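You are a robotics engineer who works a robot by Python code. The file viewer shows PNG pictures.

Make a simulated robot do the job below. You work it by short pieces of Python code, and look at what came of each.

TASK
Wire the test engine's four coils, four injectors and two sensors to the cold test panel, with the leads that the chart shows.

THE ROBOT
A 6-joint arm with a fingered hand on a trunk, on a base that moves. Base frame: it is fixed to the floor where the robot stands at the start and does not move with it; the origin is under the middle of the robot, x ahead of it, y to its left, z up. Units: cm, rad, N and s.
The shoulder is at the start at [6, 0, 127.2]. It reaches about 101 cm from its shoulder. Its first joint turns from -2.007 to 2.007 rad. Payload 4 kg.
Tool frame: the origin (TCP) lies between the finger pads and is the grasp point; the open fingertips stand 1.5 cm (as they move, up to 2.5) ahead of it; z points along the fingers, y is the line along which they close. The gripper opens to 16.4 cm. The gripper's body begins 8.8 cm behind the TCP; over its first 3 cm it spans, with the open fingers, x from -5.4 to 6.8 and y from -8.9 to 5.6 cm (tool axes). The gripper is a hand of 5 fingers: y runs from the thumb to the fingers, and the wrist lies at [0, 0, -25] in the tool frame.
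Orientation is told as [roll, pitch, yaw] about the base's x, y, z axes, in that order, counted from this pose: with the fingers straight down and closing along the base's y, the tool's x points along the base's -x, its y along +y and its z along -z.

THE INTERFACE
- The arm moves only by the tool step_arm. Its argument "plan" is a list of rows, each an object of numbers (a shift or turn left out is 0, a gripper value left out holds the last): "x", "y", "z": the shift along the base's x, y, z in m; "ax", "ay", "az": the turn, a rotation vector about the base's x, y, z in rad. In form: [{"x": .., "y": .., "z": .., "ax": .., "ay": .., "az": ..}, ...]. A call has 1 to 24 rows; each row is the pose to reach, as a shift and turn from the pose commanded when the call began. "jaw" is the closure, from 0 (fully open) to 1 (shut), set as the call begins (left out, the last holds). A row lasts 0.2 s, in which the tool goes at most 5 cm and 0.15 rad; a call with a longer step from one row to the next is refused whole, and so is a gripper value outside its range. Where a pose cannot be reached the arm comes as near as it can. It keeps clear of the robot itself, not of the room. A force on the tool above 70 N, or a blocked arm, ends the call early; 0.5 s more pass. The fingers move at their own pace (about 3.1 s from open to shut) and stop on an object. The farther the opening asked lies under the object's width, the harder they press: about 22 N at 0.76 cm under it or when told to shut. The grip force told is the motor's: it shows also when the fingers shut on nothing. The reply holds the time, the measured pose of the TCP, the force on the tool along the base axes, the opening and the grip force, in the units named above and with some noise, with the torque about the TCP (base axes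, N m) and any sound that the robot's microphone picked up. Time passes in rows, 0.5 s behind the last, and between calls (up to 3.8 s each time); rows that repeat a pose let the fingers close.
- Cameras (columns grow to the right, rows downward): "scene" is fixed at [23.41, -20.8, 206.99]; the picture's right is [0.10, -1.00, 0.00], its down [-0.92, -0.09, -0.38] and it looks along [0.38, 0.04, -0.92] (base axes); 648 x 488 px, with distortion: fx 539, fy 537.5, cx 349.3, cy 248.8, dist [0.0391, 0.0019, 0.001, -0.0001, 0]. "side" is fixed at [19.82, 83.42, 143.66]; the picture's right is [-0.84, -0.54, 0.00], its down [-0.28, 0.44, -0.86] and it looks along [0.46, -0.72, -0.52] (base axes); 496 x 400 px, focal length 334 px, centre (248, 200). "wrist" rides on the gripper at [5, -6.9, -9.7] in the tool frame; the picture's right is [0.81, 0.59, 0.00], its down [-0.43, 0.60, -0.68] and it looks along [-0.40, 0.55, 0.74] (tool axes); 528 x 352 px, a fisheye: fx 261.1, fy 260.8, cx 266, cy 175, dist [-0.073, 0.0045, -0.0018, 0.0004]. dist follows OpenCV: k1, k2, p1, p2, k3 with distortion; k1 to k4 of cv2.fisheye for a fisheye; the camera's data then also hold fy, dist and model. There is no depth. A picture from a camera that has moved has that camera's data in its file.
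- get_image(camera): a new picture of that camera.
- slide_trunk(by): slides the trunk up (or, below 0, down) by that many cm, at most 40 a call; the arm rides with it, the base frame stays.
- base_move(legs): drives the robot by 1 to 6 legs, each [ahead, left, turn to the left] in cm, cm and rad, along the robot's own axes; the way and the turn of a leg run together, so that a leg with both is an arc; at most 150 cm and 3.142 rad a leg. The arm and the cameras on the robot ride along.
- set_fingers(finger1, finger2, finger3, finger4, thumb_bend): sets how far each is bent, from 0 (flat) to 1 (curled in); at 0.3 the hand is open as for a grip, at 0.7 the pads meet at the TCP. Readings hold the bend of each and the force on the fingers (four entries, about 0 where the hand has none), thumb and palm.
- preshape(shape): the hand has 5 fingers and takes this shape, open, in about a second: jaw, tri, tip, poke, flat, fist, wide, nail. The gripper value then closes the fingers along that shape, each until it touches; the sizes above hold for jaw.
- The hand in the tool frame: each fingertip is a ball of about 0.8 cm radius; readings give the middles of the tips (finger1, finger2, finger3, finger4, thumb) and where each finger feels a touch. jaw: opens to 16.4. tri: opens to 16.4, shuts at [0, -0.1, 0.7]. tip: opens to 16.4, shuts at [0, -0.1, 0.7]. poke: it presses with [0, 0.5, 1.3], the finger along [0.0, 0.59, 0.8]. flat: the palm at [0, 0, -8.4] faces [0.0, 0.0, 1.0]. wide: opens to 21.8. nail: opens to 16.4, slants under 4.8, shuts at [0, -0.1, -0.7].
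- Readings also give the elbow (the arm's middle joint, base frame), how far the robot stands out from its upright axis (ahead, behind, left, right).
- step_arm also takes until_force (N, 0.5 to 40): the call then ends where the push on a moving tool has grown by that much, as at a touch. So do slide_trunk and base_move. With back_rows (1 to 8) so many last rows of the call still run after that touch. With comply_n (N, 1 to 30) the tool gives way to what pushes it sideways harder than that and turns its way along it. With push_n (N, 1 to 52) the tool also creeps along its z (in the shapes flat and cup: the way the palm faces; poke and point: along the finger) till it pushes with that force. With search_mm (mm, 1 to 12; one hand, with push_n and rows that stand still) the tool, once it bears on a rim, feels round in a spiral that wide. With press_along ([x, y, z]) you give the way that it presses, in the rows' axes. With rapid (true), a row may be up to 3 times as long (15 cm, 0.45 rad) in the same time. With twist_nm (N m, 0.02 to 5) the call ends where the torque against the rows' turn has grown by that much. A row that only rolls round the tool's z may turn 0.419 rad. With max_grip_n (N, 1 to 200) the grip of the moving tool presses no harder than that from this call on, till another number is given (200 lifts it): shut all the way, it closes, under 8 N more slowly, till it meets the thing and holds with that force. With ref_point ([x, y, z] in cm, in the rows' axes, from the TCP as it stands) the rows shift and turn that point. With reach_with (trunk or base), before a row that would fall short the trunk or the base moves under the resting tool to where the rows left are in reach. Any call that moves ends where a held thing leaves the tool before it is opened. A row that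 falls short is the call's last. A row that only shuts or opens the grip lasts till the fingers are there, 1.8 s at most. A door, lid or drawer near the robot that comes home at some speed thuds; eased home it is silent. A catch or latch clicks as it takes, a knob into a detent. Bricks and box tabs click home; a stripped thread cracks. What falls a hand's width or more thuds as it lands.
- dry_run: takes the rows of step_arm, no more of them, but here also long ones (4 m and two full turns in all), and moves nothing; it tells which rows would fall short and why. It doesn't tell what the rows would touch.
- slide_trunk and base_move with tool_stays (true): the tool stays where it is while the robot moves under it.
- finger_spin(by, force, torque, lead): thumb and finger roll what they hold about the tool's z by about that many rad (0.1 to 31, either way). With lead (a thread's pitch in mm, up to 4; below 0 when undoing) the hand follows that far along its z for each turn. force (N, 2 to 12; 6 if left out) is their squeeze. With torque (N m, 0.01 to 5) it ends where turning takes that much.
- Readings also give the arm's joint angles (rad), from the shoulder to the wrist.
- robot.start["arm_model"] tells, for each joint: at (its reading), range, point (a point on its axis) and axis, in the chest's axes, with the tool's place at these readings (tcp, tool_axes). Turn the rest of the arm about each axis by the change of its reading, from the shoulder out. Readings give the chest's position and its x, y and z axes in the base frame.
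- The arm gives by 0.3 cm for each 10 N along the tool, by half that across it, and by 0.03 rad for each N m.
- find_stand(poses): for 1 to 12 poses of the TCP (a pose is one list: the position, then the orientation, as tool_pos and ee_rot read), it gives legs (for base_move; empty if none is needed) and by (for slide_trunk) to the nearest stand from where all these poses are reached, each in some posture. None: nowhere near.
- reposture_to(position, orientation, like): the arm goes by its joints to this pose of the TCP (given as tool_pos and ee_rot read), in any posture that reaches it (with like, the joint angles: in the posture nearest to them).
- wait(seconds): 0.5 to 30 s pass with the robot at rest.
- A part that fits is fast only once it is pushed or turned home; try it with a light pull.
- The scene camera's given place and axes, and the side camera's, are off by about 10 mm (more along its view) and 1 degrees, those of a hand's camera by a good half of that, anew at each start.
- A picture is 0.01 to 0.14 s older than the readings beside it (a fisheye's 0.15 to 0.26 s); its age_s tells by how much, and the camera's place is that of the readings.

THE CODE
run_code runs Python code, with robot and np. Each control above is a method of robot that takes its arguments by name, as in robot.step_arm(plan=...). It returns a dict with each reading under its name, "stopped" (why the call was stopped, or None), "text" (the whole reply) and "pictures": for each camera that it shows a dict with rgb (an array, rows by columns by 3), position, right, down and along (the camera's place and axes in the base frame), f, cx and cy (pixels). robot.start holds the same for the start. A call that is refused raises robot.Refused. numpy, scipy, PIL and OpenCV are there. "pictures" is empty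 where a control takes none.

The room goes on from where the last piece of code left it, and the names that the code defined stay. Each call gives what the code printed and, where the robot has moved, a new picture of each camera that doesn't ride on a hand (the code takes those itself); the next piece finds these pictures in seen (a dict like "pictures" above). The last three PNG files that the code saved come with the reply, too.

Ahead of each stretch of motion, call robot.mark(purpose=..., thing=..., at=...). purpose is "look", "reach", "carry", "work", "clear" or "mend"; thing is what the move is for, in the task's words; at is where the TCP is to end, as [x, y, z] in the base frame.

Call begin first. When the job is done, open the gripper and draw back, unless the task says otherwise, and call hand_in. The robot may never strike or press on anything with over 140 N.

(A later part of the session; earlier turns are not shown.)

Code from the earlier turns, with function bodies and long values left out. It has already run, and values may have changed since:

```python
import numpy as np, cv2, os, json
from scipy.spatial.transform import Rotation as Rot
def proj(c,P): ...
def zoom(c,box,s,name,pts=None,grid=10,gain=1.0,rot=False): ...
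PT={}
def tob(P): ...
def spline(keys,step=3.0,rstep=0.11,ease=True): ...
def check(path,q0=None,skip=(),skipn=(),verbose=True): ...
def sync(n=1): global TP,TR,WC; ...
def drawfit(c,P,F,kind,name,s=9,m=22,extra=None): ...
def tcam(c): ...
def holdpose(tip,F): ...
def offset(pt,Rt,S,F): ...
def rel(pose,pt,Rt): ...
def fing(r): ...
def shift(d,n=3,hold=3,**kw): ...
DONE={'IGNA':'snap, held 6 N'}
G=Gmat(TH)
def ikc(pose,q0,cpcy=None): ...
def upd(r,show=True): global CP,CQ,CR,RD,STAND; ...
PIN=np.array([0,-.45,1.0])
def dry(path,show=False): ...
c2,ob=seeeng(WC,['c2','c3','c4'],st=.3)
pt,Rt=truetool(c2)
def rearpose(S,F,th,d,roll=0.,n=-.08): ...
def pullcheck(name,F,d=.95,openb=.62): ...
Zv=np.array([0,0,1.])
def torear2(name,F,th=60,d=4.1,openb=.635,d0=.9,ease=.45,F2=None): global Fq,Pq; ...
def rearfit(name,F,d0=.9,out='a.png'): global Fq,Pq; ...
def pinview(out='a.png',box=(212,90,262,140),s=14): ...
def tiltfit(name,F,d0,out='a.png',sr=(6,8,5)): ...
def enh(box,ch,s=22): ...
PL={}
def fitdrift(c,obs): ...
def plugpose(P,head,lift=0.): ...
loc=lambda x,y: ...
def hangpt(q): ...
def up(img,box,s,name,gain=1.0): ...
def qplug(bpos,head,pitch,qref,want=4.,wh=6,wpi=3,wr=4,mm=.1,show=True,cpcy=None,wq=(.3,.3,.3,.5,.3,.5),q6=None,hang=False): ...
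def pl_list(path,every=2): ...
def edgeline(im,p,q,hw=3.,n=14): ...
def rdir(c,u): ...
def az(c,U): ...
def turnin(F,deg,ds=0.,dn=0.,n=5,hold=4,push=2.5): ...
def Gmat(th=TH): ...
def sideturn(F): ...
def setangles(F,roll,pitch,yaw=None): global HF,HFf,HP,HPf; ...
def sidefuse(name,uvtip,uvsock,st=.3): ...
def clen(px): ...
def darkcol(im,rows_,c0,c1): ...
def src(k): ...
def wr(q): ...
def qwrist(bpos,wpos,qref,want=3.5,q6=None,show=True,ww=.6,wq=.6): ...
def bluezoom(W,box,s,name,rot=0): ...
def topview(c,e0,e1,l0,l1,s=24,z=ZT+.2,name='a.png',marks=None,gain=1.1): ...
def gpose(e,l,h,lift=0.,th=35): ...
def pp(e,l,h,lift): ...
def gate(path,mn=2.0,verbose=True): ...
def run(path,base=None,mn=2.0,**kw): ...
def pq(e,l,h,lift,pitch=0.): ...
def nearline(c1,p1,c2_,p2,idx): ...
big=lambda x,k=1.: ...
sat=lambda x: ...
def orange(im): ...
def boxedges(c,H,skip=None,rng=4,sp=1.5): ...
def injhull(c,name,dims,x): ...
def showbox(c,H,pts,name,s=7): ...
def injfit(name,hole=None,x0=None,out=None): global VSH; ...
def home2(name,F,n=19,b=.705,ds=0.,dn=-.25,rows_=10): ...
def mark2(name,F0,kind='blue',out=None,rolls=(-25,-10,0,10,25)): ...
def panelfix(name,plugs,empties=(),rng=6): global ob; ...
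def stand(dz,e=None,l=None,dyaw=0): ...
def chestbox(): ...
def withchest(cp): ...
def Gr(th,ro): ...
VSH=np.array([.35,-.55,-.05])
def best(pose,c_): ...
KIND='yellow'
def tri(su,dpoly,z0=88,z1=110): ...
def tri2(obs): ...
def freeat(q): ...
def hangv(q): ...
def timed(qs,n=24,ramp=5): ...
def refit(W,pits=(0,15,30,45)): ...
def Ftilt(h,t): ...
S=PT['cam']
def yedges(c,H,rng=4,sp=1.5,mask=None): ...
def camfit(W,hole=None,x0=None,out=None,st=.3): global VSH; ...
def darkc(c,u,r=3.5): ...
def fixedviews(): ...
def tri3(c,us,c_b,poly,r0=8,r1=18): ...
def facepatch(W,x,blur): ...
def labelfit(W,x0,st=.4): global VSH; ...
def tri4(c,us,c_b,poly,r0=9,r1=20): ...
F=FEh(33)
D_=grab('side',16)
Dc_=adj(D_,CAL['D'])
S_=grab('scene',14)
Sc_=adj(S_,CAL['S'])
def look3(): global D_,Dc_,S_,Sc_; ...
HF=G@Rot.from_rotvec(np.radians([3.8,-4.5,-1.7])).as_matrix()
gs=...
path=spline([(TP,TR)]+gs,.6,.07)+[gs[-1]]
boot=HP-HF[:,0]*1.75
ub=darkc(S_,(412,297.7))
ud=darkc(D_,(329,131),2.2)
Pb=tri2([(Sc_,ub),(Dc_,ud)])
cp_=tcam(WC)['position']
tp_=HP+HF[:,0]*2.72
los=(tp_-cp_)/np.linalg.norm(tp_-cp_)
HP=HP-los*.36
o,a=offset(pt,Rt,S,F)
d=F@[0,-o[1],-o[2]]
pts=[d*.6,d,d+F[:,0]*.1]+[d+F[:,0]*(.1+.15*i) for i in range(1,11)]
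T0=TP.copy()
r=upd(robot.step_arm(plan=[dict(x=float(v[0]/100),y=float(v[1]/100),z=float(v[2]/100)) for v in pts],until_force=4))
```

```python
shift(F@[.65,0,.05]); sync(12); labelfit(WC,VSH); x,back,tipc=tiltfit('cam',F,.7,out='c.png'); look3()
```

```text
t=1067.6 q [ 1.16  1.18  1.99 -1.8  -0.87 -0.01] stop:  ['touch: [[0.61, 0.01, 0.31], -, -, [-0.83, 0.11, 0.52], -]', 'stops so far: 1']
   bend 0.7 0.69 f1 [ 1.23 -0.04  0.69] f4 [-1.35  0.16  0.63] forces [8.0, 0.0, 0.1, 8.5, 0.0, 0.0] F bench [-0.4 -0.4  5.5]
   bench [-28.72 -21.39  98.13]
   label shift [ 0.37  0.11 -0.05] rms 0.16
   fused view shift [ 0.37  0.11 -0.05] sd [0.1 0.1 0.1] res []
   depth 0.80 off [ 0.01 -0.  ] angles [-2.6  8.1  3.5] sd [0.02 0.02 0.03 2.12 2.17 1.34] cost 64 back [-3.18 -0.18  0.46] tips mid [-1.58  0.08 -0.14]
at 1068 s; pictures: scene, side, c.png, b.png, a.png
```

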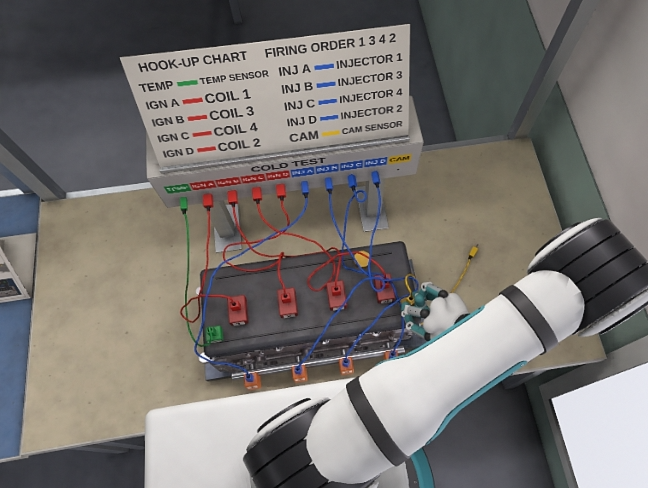

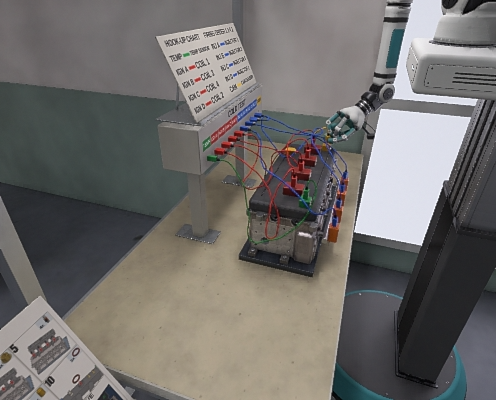

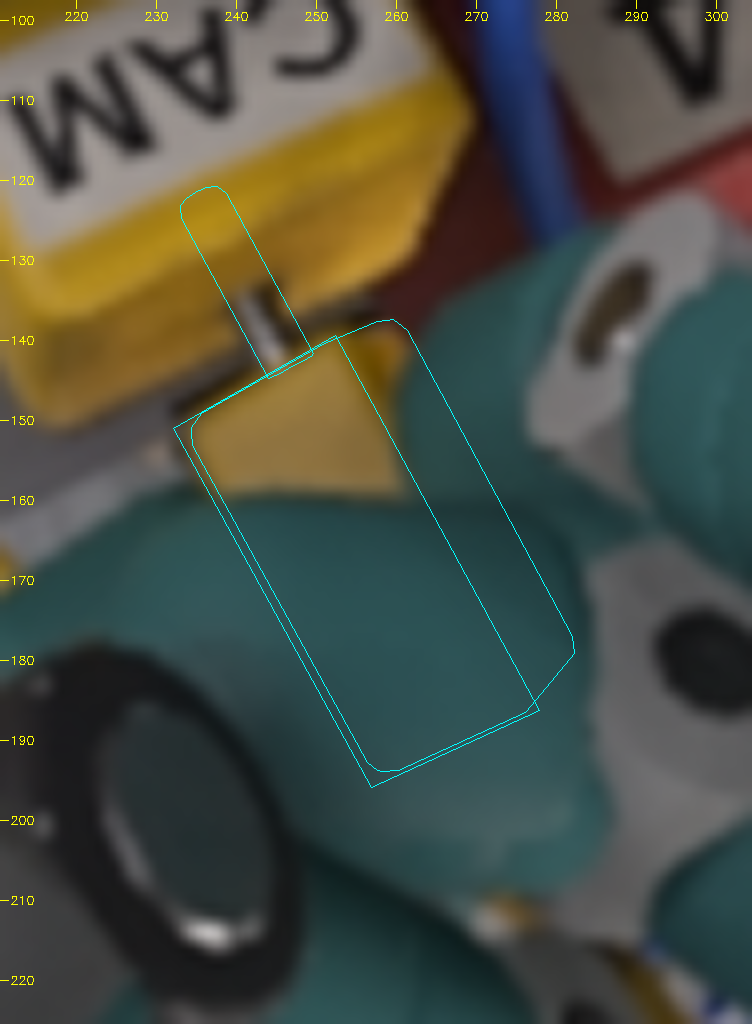

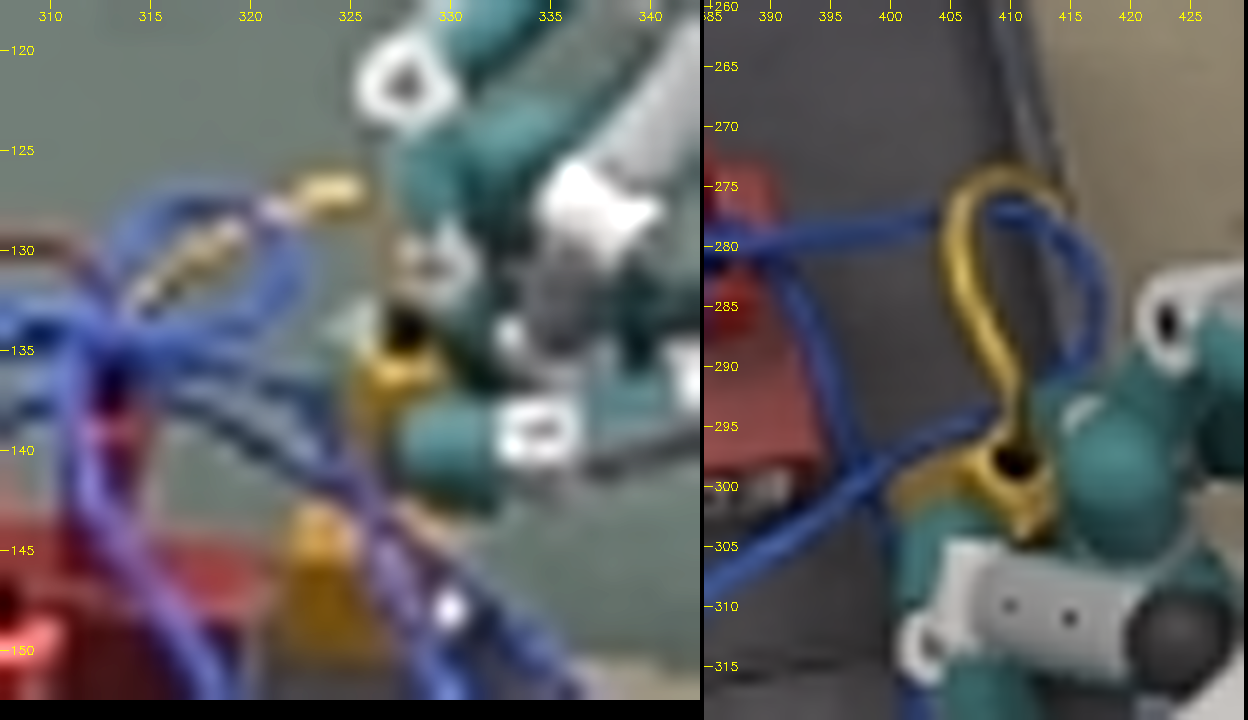

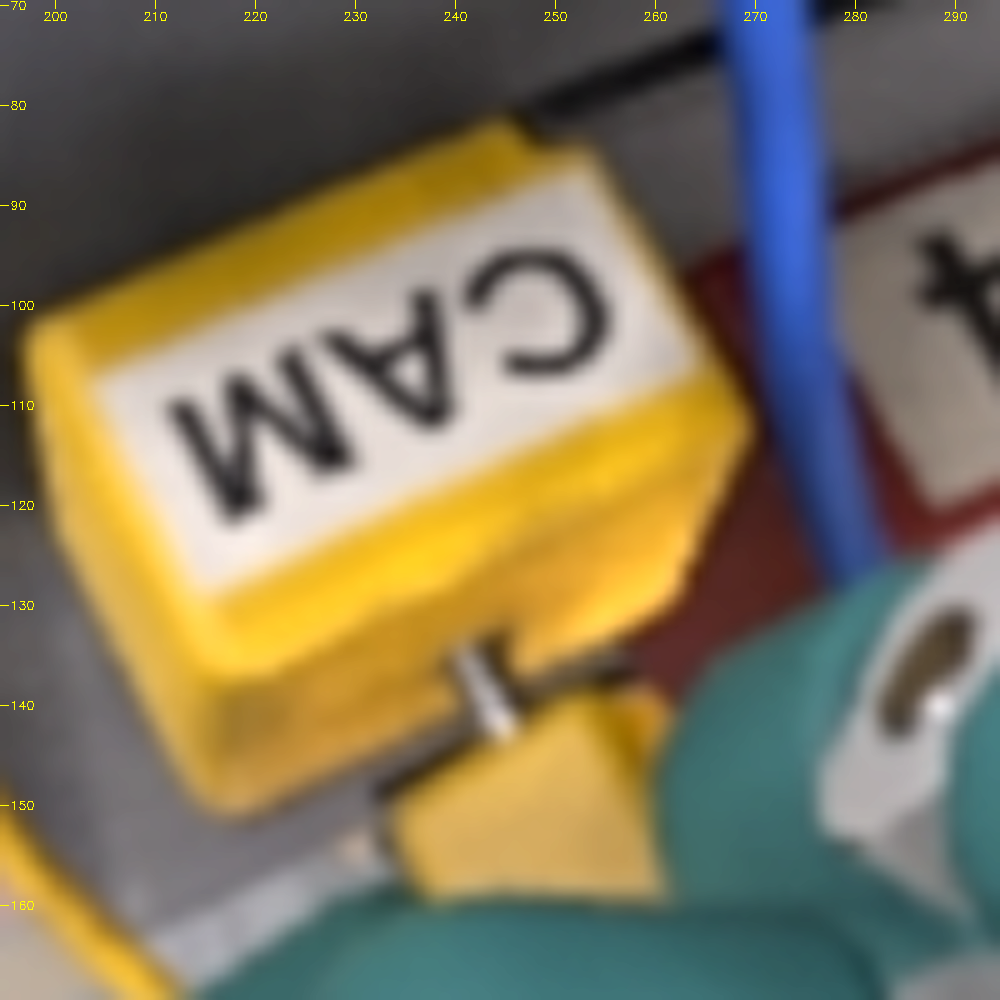

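```python
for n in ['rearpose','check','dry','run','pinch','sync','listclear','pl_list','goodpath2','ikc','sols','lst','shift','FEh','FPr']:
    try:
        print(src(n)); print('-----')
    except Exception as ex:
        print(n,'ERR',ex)
print(KIND,CQ,tob(TP),VSH)
```

```text
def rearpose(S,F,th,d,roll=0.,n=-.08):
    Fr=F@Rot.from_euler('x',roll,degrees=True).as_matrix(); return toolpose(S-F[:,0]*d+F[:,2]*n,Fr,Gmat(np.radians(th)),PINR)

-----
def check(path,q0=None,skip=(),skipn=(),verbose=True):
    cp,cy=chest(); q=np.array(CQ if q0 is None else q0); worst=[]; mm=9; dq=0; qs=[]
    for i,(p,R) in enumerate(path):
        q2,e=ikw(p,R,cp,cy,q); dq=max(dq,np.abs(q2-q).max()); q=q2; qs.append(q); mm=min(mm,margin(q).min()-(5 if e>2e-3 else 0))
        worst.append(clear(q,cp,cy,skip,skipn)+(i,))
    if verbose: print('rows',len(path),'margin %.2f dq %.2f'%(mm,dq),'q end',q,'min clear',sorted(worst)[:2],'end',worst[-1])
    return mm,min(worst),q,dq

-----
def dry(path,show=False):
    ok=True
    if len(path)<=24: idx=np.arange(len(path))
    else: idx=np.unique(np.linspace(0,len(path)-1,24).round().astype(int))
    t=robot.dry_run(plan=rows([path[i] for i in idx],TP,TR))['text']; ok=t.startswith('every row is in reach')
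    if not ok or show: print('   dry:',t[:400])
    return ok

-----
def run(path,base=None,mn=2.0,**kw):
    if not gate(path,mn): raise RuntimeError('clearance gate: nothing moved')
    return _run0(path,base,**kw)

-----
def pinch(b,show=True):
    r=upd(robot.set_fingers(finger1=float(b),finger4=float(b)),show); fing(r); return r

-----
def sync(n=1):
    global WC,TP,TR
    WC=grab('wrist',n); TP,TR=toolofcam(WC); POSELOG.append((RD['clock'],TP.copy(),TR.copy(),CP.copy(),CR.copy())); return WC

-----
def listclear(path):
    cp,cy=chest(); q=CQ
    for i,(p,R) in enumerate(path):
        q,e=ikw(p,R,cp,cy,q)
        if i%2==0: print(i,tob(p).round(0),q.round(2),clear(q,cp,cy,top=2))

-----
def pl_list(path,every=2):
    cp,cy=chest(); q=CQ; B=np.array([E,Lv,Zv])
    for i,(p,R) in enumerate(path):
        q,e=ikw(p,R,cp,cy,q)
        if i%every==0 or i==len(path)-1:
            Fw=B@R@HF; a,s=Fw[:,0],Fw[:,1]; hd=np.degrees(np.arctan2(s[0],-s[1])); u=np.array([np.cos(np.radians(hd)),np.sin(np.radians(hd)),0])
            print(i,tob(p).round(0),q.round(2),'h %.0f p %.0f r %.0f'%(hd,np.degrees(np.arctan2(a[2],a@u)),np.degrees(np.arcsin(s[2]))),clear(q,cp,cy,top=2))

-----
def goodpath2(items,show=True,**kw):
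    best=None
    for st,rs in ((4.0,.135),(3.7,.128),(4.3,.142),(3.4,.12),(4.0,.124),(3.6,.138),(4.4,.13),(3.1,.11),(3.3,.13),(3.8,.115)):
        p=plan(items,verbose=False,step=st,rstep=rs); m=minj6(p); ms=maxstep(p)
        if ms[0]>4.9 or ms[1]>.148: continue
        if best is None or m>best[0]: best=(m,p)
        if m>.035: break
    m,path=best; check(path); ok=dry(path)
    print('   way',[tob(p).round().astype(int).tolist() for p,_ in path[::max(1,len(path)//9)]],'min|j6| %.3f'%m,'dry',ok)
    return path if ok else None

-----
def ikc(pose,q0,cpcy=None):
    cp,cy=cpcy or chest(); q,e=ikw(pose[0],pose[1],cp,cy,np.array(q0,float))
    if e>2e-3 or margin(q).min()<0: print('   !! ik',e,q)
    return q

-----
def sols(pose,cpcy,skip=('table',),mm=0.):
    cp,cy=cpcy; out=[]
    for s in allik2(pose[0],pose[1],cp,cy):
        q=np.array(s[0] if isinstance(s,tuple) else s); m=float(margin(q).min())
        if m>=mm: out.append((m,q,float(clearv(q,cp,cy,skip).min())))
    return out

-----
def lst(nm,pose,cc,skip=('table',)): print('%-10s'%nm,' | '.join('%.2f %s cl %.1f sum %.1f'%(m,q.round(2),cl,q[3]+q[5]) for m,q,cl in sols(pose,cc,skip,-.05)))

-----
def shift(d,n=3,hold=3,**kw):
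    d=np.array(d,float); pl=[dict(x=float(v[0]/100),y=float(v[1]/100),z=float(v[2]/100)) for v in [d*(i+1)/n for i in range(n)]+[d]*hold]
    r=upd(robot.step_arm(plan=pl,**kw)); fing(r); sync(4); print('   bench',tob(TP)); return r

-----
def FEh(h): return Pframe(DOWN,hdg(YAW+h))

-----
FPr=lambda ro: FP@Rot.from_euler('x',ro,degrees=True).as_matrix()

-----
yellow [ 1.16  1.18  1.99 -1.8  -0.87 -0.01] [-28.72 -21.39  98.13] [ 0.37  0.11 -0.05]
at 1068 s; pictures: none, as the robot has not moved
```

```python
sync(8); look3()
S=PT['cam']
for th in (52,56,60,64):
    g_=rel(rearpose(S,F,th,4.05),pt,Rt)
    q=ikc(g_,CQ)
    print(th,None if q is None else np.round(q,2))
```

```text
52 [ 1.05  0.98  2.17 -1.62 -0.66 -0.02]
56 [ 1.01  0.95  2.19 -1.59 -0.59  0.  ]
60 [ 0.96  0.92  2.21 -1.57 -0.52  0.03]
64 [ 0.92  0.89  2.22 -1.56 -0.45  0.06]
at 1068 s; pictures: b.png, a.png
```

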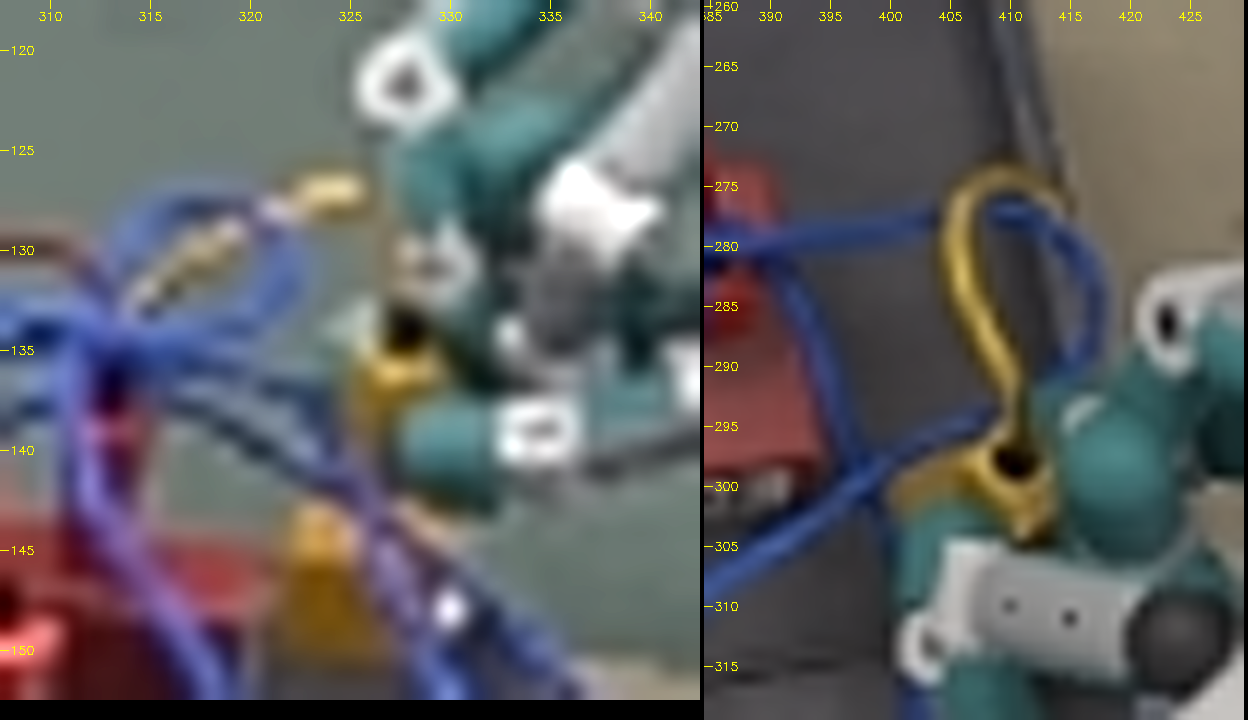

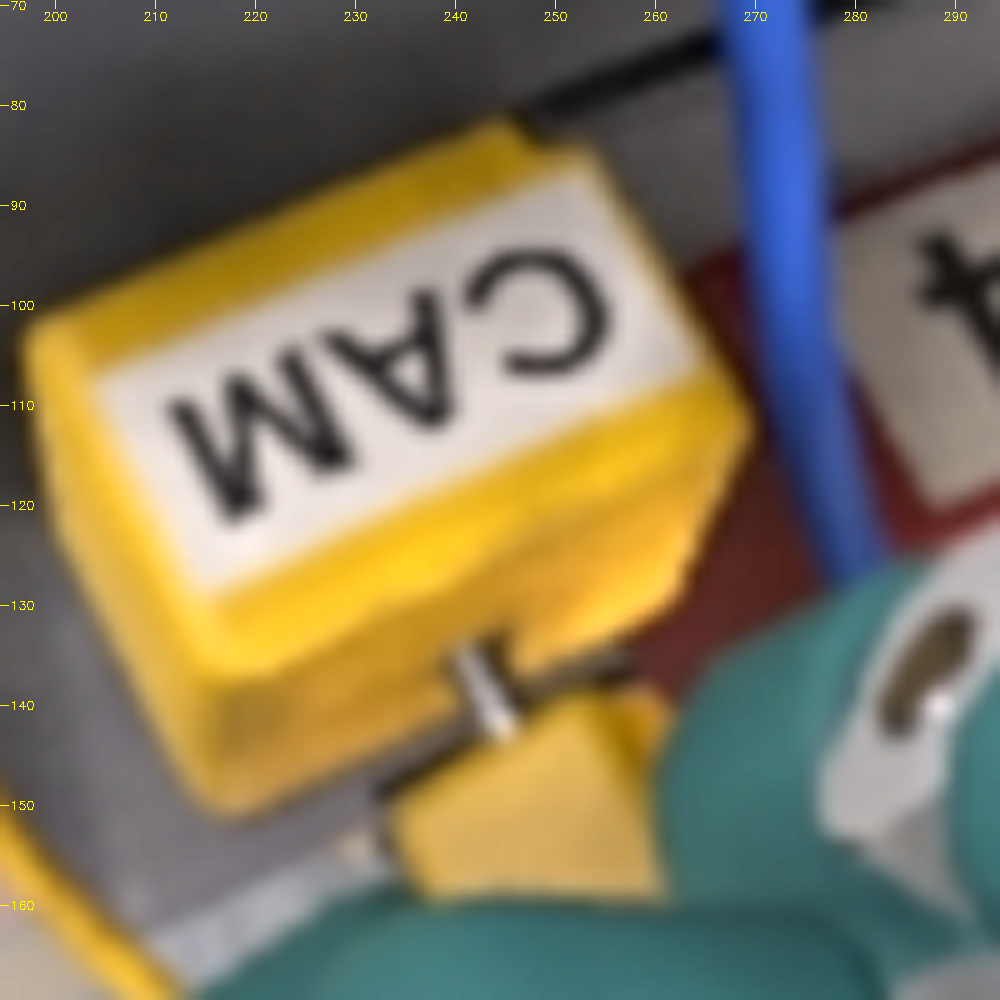

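```python
r=torear2('cam',F,th=56,d=4.05,openb=.65,d0=.8,ease=.3)
print(CQ,tob(TP))
look3()
```

```text
t=1068.2 q [ 1.16  1.18  2.   -1.8  -0.87 -0.01] stop:  ['touch: [[0.58, -0.06, 0.26], -, -, [-0.7, 0.0, 0.52], -]', 'stops so far: 1']
   bend 0.7 0.69 f1 [ 1.08 -0.09  0.7 ] f4 [-1.45  0.    0.8 ] forces [7.9, 0.1, 0.0, 8.7, 0.1, 0.1] F bench [ 0.3 -1.9  1.7]
   bench [-28.48 -21.4   98.37]
t=1069.4 q [ 1.16  1.18  2.   -1.8  -0.87 -0.01] stop:  ['stops so far: 1']
   bend 0.65 0.65 f1 [ 1.72 -0.65  0.89] f4 [-1.82 -0.49  0.89] forces [0.0, 0.1, 0.0, 0.1, 0.1, 0.1] F bench [-0.1 -0.5  0.2]
   fused view shift [ 0.37  0.11 -0.05] sd [0.1 0.1 0.1] res []
rows 3 margin 0.37 dq 0.10 q end [ 1.01  0.95  2.19 -1.59 -0.59  0.  ] min clear [(-0.6, 'blue3~5', 'f4tip', 1), (-0.6, 'blue3~5', 'f4tip', 2)] end (-0.6, 'blue3~5', 'f4tip', 2)
   gate (4.2, (6.2, 'chest', 'wrist'), 2)
t=1070.4 q [ 1.01  0.94  2.2  -1.59 -0.59 -0.01] stop:  ['stops so far: 1']
   err [-0.07  0.2  -0.14] [-0.14  0.31 -0.06] bench [-28.35 -21.04 101.12]
   bend 0.65 0.65 f1 [ 1.72 -0.65  0.89] f4 [-1.84 -0.64  1.06] forces [0.0, 0.0, 0.1, 0.0, 0.1, 0.1] F bench [ 0.3 -0.7  0.6]
[ 1.01  0.94  2.2  -1.59 -0.59 -0.01] [-28.35 -21.04 101.12]
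at 1070 s; pictures: scene, side, b.png, a.png
```

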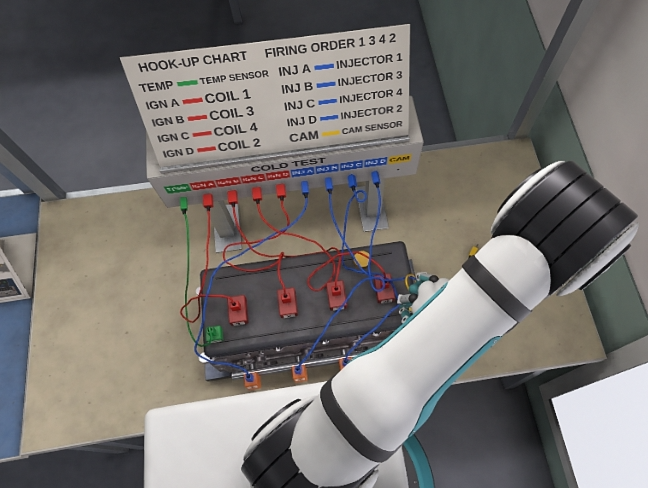

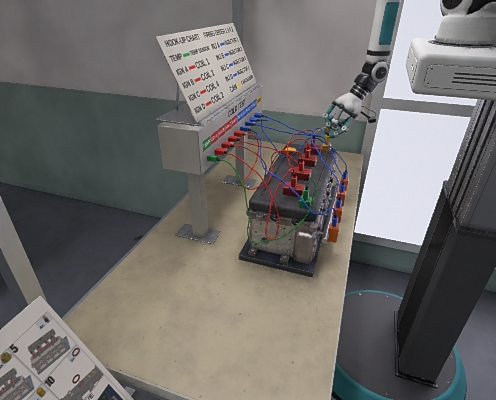

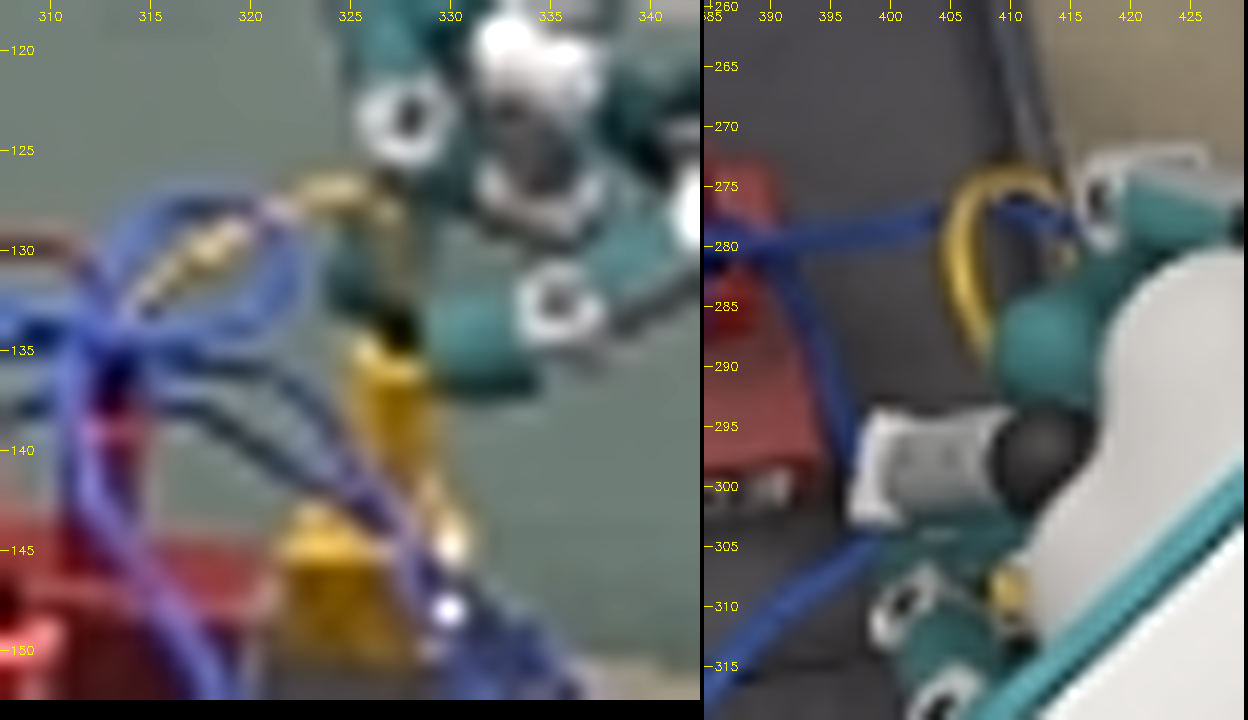

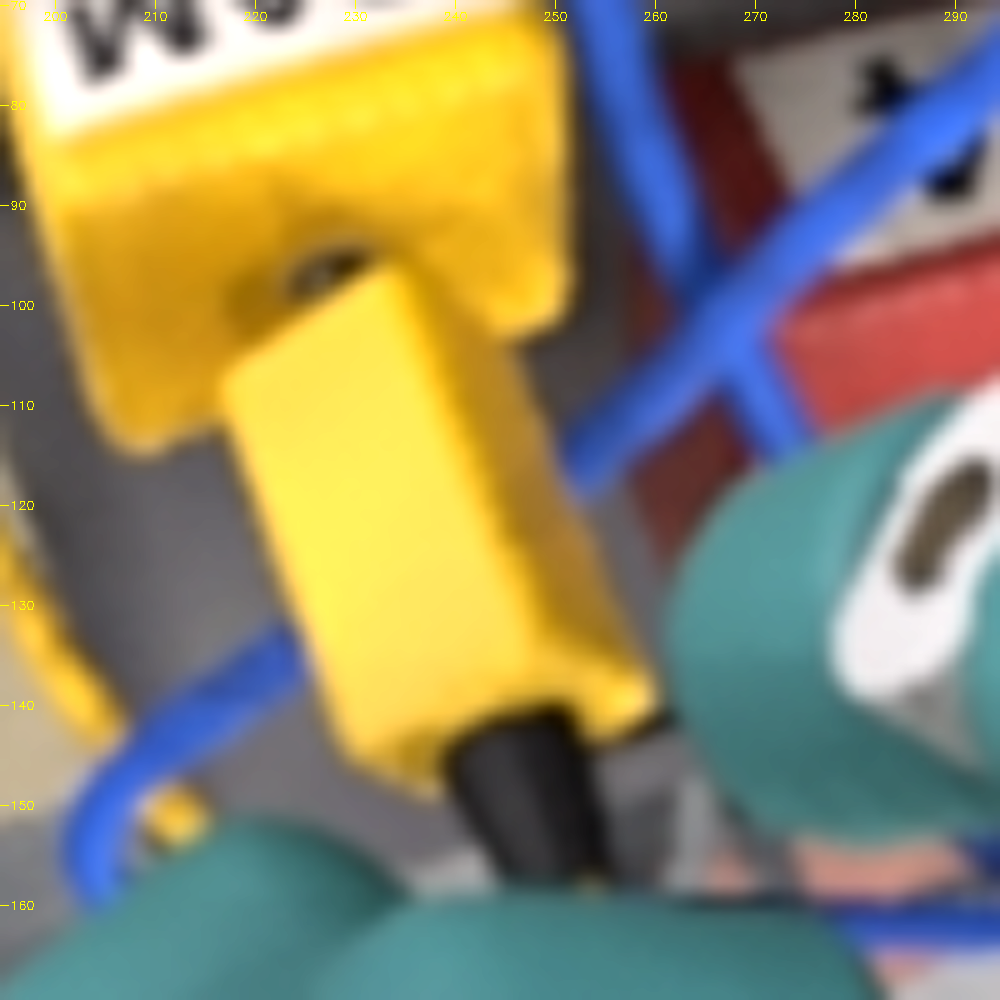

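```python
x=labelfit(WC,VSH)
v=rearfit('cam',F,.8,'a.png')
x_,back,tipc=tiltfit('cam',F,.8,'b.png',sr=(25,6,5))
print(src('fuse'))
```

```text
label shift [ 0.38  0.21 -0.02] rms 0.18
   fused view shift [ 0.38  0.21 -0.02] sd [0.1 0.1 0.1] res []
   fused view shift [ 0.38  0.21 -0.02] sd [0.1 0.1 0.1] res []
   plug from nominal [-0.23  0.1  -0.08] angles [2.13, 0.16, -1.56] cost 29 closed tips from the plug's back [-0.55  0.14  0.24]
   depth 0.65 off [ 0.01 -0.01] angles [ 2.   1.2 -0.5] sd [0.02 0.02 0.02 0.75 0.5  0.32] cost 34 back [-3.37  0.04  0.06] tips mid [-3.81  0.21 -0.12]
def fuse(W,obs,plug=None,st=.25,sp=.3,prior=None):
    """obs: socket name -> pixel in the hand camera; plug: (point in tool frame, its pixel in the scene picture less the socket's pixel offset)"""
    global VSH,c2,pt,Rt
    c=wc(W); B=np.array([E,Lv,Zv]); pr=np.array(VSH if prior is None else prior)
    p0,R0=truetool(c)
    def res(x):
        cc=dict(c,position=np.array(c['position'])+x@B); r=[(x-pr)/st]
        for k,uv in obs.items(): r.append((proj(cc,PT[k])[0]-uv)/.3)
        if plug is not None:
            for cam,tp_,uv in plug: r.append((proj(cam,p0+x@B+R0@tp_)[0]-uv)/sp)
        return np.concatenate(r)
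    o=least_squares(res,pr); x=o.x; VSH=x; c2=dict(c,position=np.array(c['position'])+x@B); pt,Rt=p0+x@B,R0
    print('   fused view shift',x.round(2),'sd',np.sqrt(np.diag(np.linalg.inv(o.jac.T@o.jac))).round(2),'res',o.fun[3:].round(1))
at 1070 s; pictures: a.png, b.png
```

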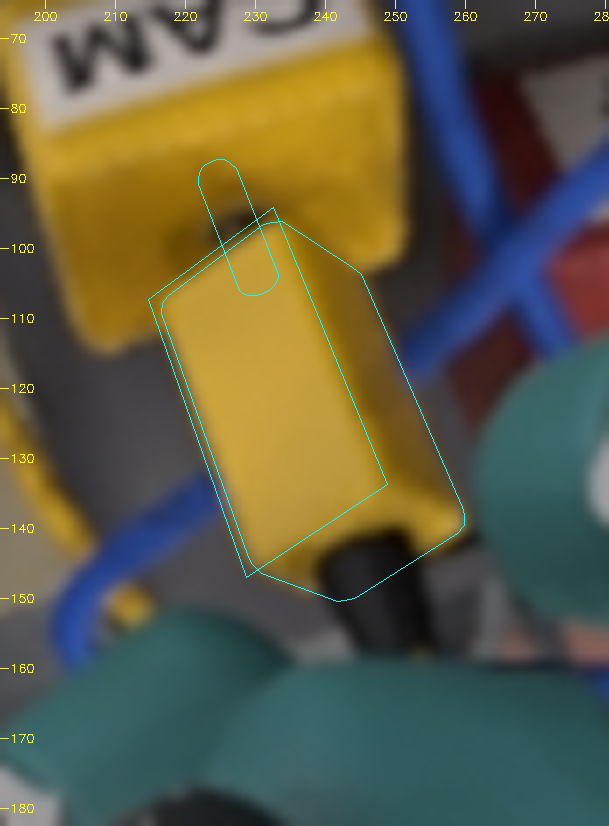

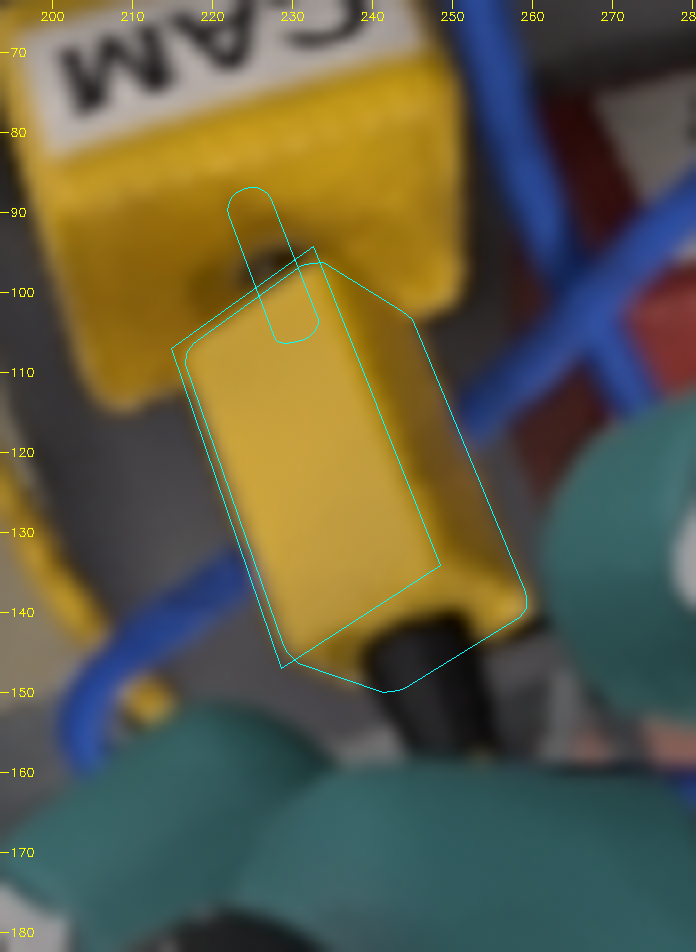

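```python
ok=home2('cam',F,n=19,ds=-.14,dn=-.3,rows_=11)
print(ok,RD['text'][:600] if 'text' in RD else '')
look3()
```

```text
t=1071.6 q [ 1.01  0.94  2.2  -1.59 -0.59 -0.  ] stop:  ['touch: [[0.27, -0.27, 1.01], -, -, [-0.31, -0.17, 1.06], -]', 'stops so far: 1']
   bend 0.68 0.68 f1 [ 0.92 -0.23  1.08] f4 [-0.86 -0.21  1.12] forces [3.0, 0.0, 0.0, 3.4, 0.0, 0.0] F bench [-0.  -0.4  0.7]
t=1074.2 q [ 1.02  0.97  2.18 -1.59 -0.6  -0.02] stop:  ['touch: [[0.52, -0.4, 1.34], -, -, [-0.44, -0.12, 1.15], -]', 'heard: snap', 'stops so far: 1']
   bend 0.69 0.7 f1 [ 0.92 -0.23  1.08] f4 [-0.75  0.04  0.95] forces [8.8, 0.0, 0.1, 15.7, 0.0, 0.0] F bench [-0.4 -0.8 14.3]
   moved [ 0.93 -0.03 -0.36] end force [-15.6  -0.8  -0.2]
True clock: 1074.2
tool_pos: [58.52, -31.98, 100.35]
ee_rot: [0.597, 0.0, -0.76]
wrist_force: [0.4, -0.7, 15.6]
mean force: [-0.19, -0.83, 14.32]
ft_torque: [0.09, -0.05, -0.02]
grip_width: 4.58
grip_force: 12.5
shape: fingers
bend: [0.69, 0.88, 0.84, 0.7, 1.0]
finger forces: [8.8, 0.0, 0.1, 15.7, 0.0, 0.0]
fingertips: [[0.92, -0.23, 0.78], [0.28, -1.5, -2.68], [-0.07, -0.58, -2.33], [-0.75, 0.04, 0.65], [0.02, 3.02, -4.25]]
touch: [[0.52, -0.4, 1.34], -, -, [-0.44, -0.12, 1.15], -]
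joint angles: [1.023, 0.974, 0.0, 2.18, -1.587, -0.597, -0.023]
elbow: [46.22, -39.52, 161.47]
joints allow a turn ab
at 1074 s; pictures: scene, side, b.png, a.png
```

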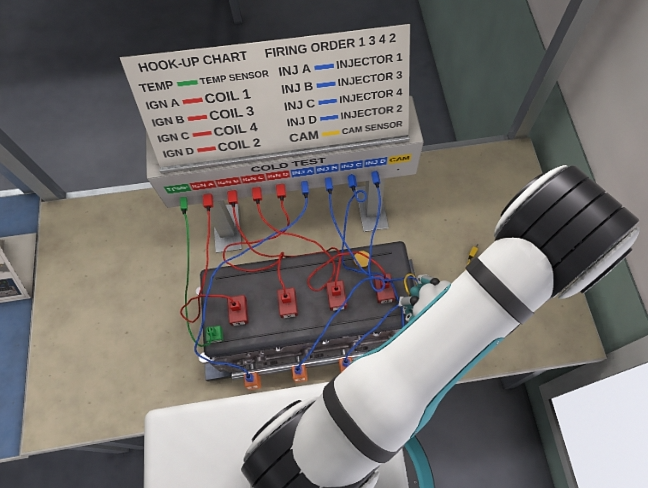

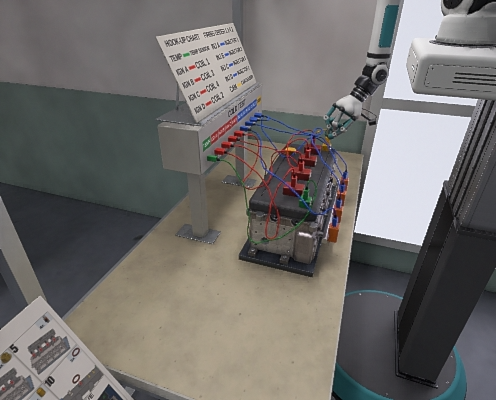

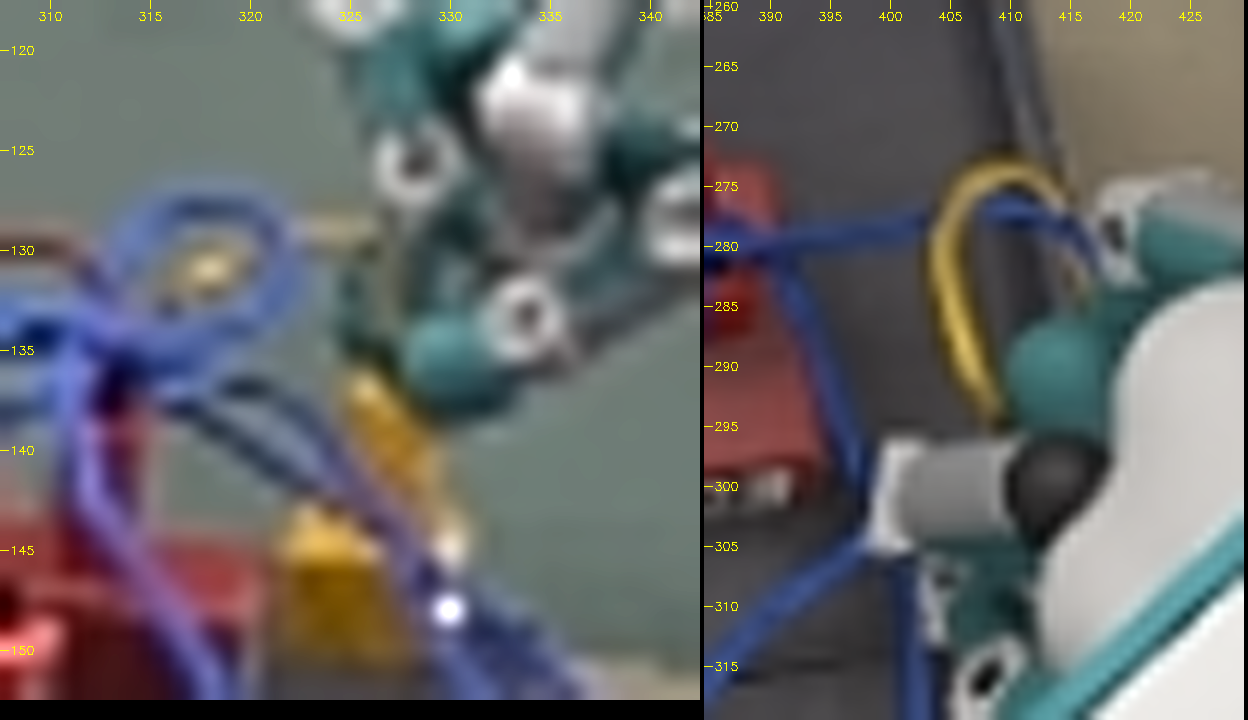

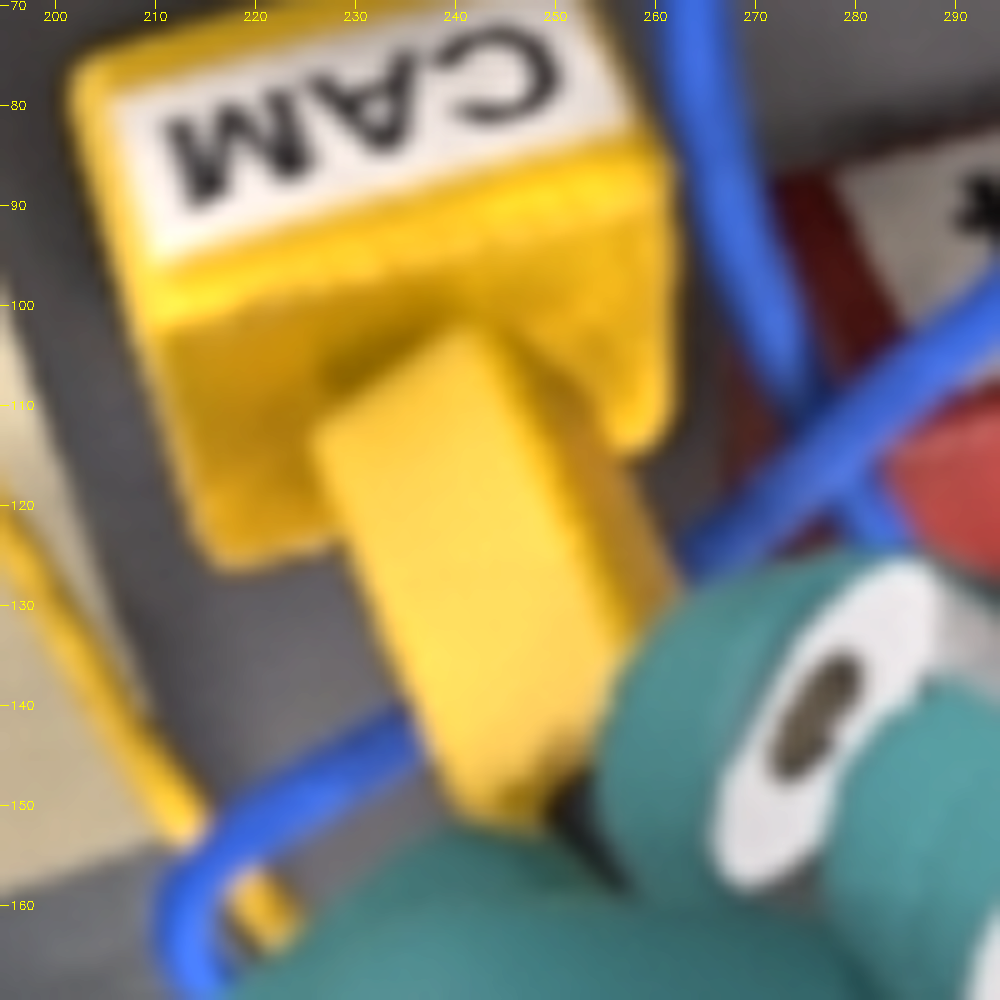

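```python
Wp=pullcheck('cam',F,d=1.3,openb=.63)
sync(8); x=labelfit(WC,VSH)
x_,back,tipc=tiltfit('cam',F,1.3,'c.png',sr=(25,6,5))
look3()
```

```text
t=1075.7 q [ 1.02  0.95  2.2  -1.6  -0.59 -0.  ] stop: stopped in row 5: the held thing left the tool; the commanded pose is now t ['stops so far: 1']
   bend 0.69 0.71 f1 [ 0.89 -0.21  0.9 ] f4 [-0.6  -0.05  0.99] forces [0.1, 0.1, 0.0, 0.2, 0.0, 0.1] F bench [-0.2 -0.6 -0.5]
   bench [-28.42 -21.36 100.96]
   pull 0.5 N
t=1076.8 q [ 1.02  0.95  2.2  -1.6  -0.59 -0.  ] stop:  ['stops so far: 1']
   bend 0.63 0.63 f1 [ 2.1  -0.68  1.05] f4 [-2.1  -0.71  0.86] forces [0.0, 0.0, 0.0, 0.0, 0.0, 0.1] F bench [-0.  -0.5  0.4]
   label shift [ 0.28  0.14 -0.12] rms 0.14
   fused view shift [ 0.28  0.14 -0.12] sd [0.1 0.1 0.1] res []
   depth 1.41 off [ 0.04 -0.  ] angles [1.4 4.1 2.1] sd [0.02 0.02 0.03 0.79 0.59 0.36] cost 52 back [-2.6  -0.05  0.18] tips mid [-3.53  0.03 -0.48]
at 1077 s; pictures: scene, side, c.png, b.png, a.png
```

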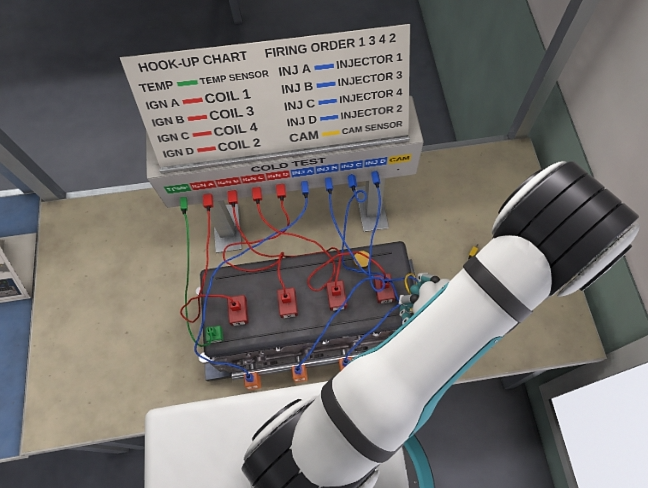

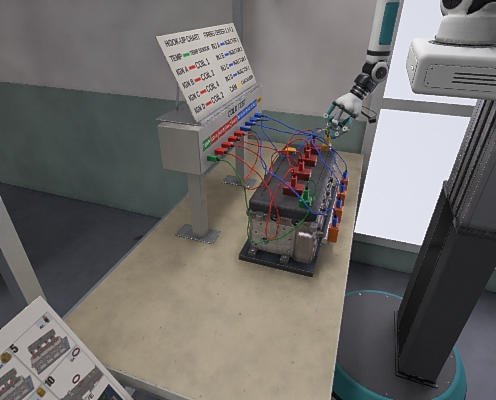

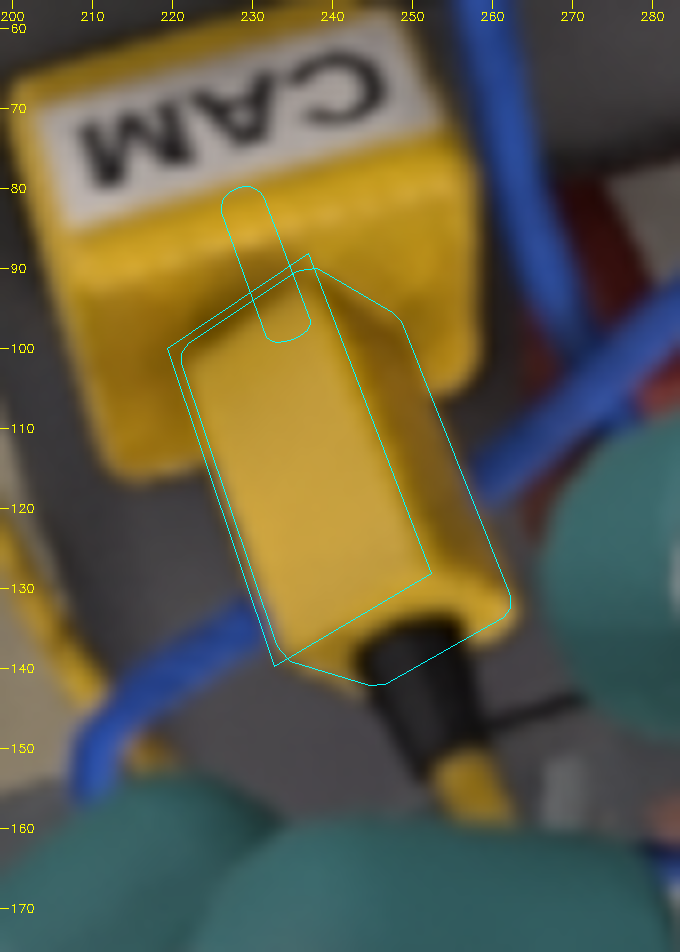

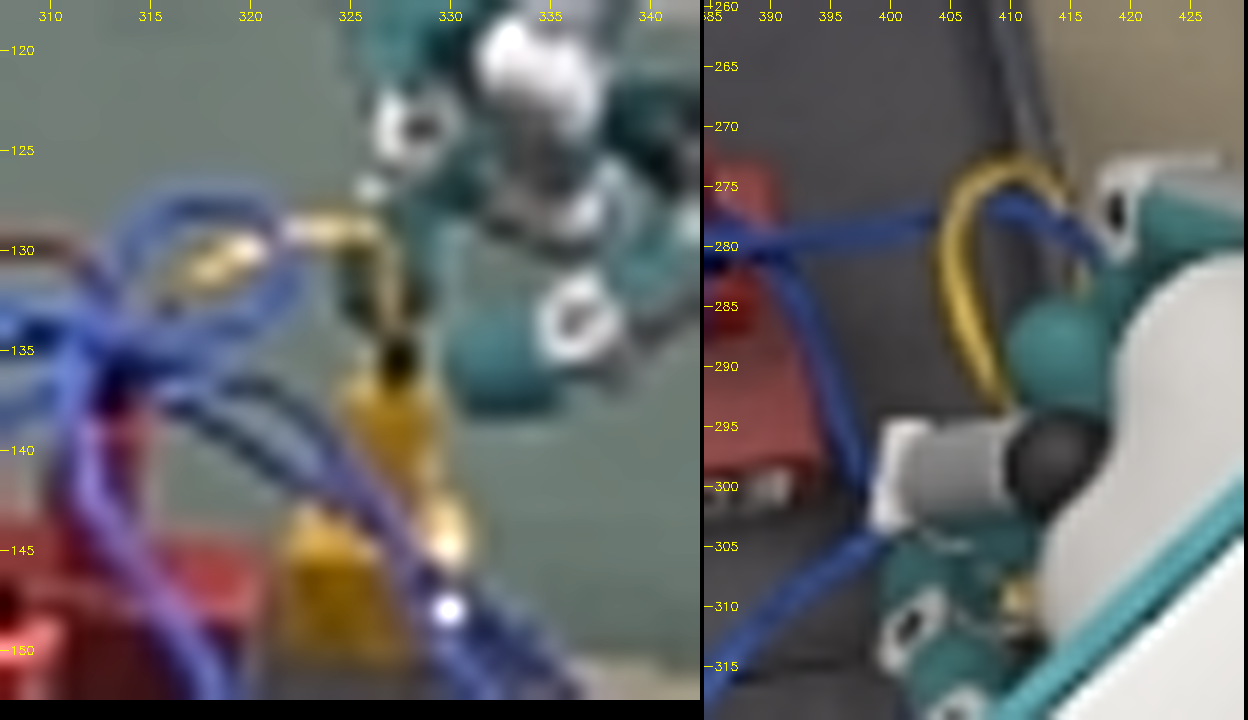

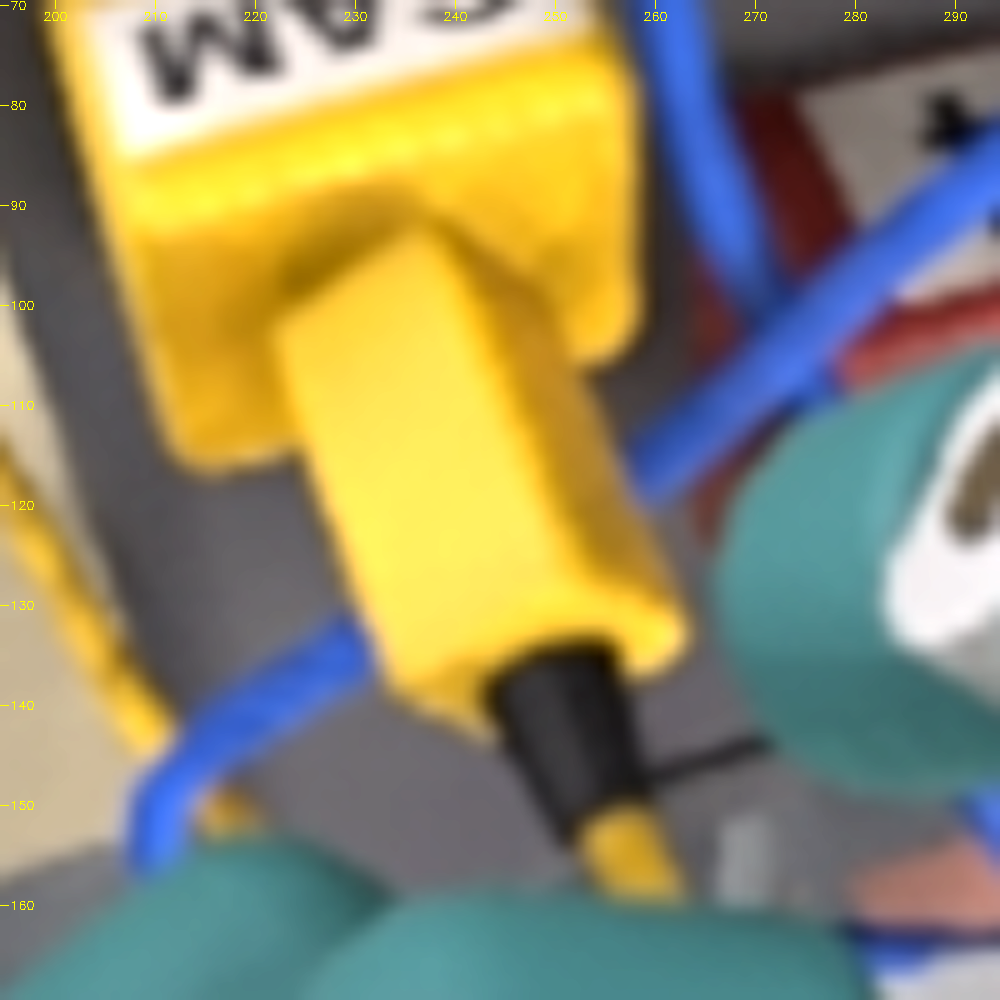

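```python
zoom(S_,(440,225,510,295),12,'a.png',grid=10)
zoom(WC,(0,0,528,352),2,'b.png',grid=50)
print(PL['ya'],PL.keys(),DONE)
```

```text
('yellow', array([ 81.24, -49.51,  74.75]), np.float64(3.081401104376482)) dict_keys(['r3a', 'r3b', 'r4a', 'r4b', 'b1a', 'b1b', 'b2a', 'b2b', 'b3a', 'b3b', 'yb', 'ya']) {'IGNA': 'snap, held 6 N', 'c1': 'snap', 'c2': 'snap', 'IGND': 'snap', 'temp': 'snap', 'TEMP': 'snap', 'i1': 'snap', 'INJA': 'snap', 'c3': 'snap', 'IGNB': 'snap', 'c4': 'snap', 'IGNC': 'snap', 'i4': 'snap', 'i3': 'snap', 'INJC': 'snap', 'INJB': 'snap', 'INJD': 'snap', 'i2': 'snap', 'cam': 'snap'}
at 1077 s; pictures: a.png, b.png
```

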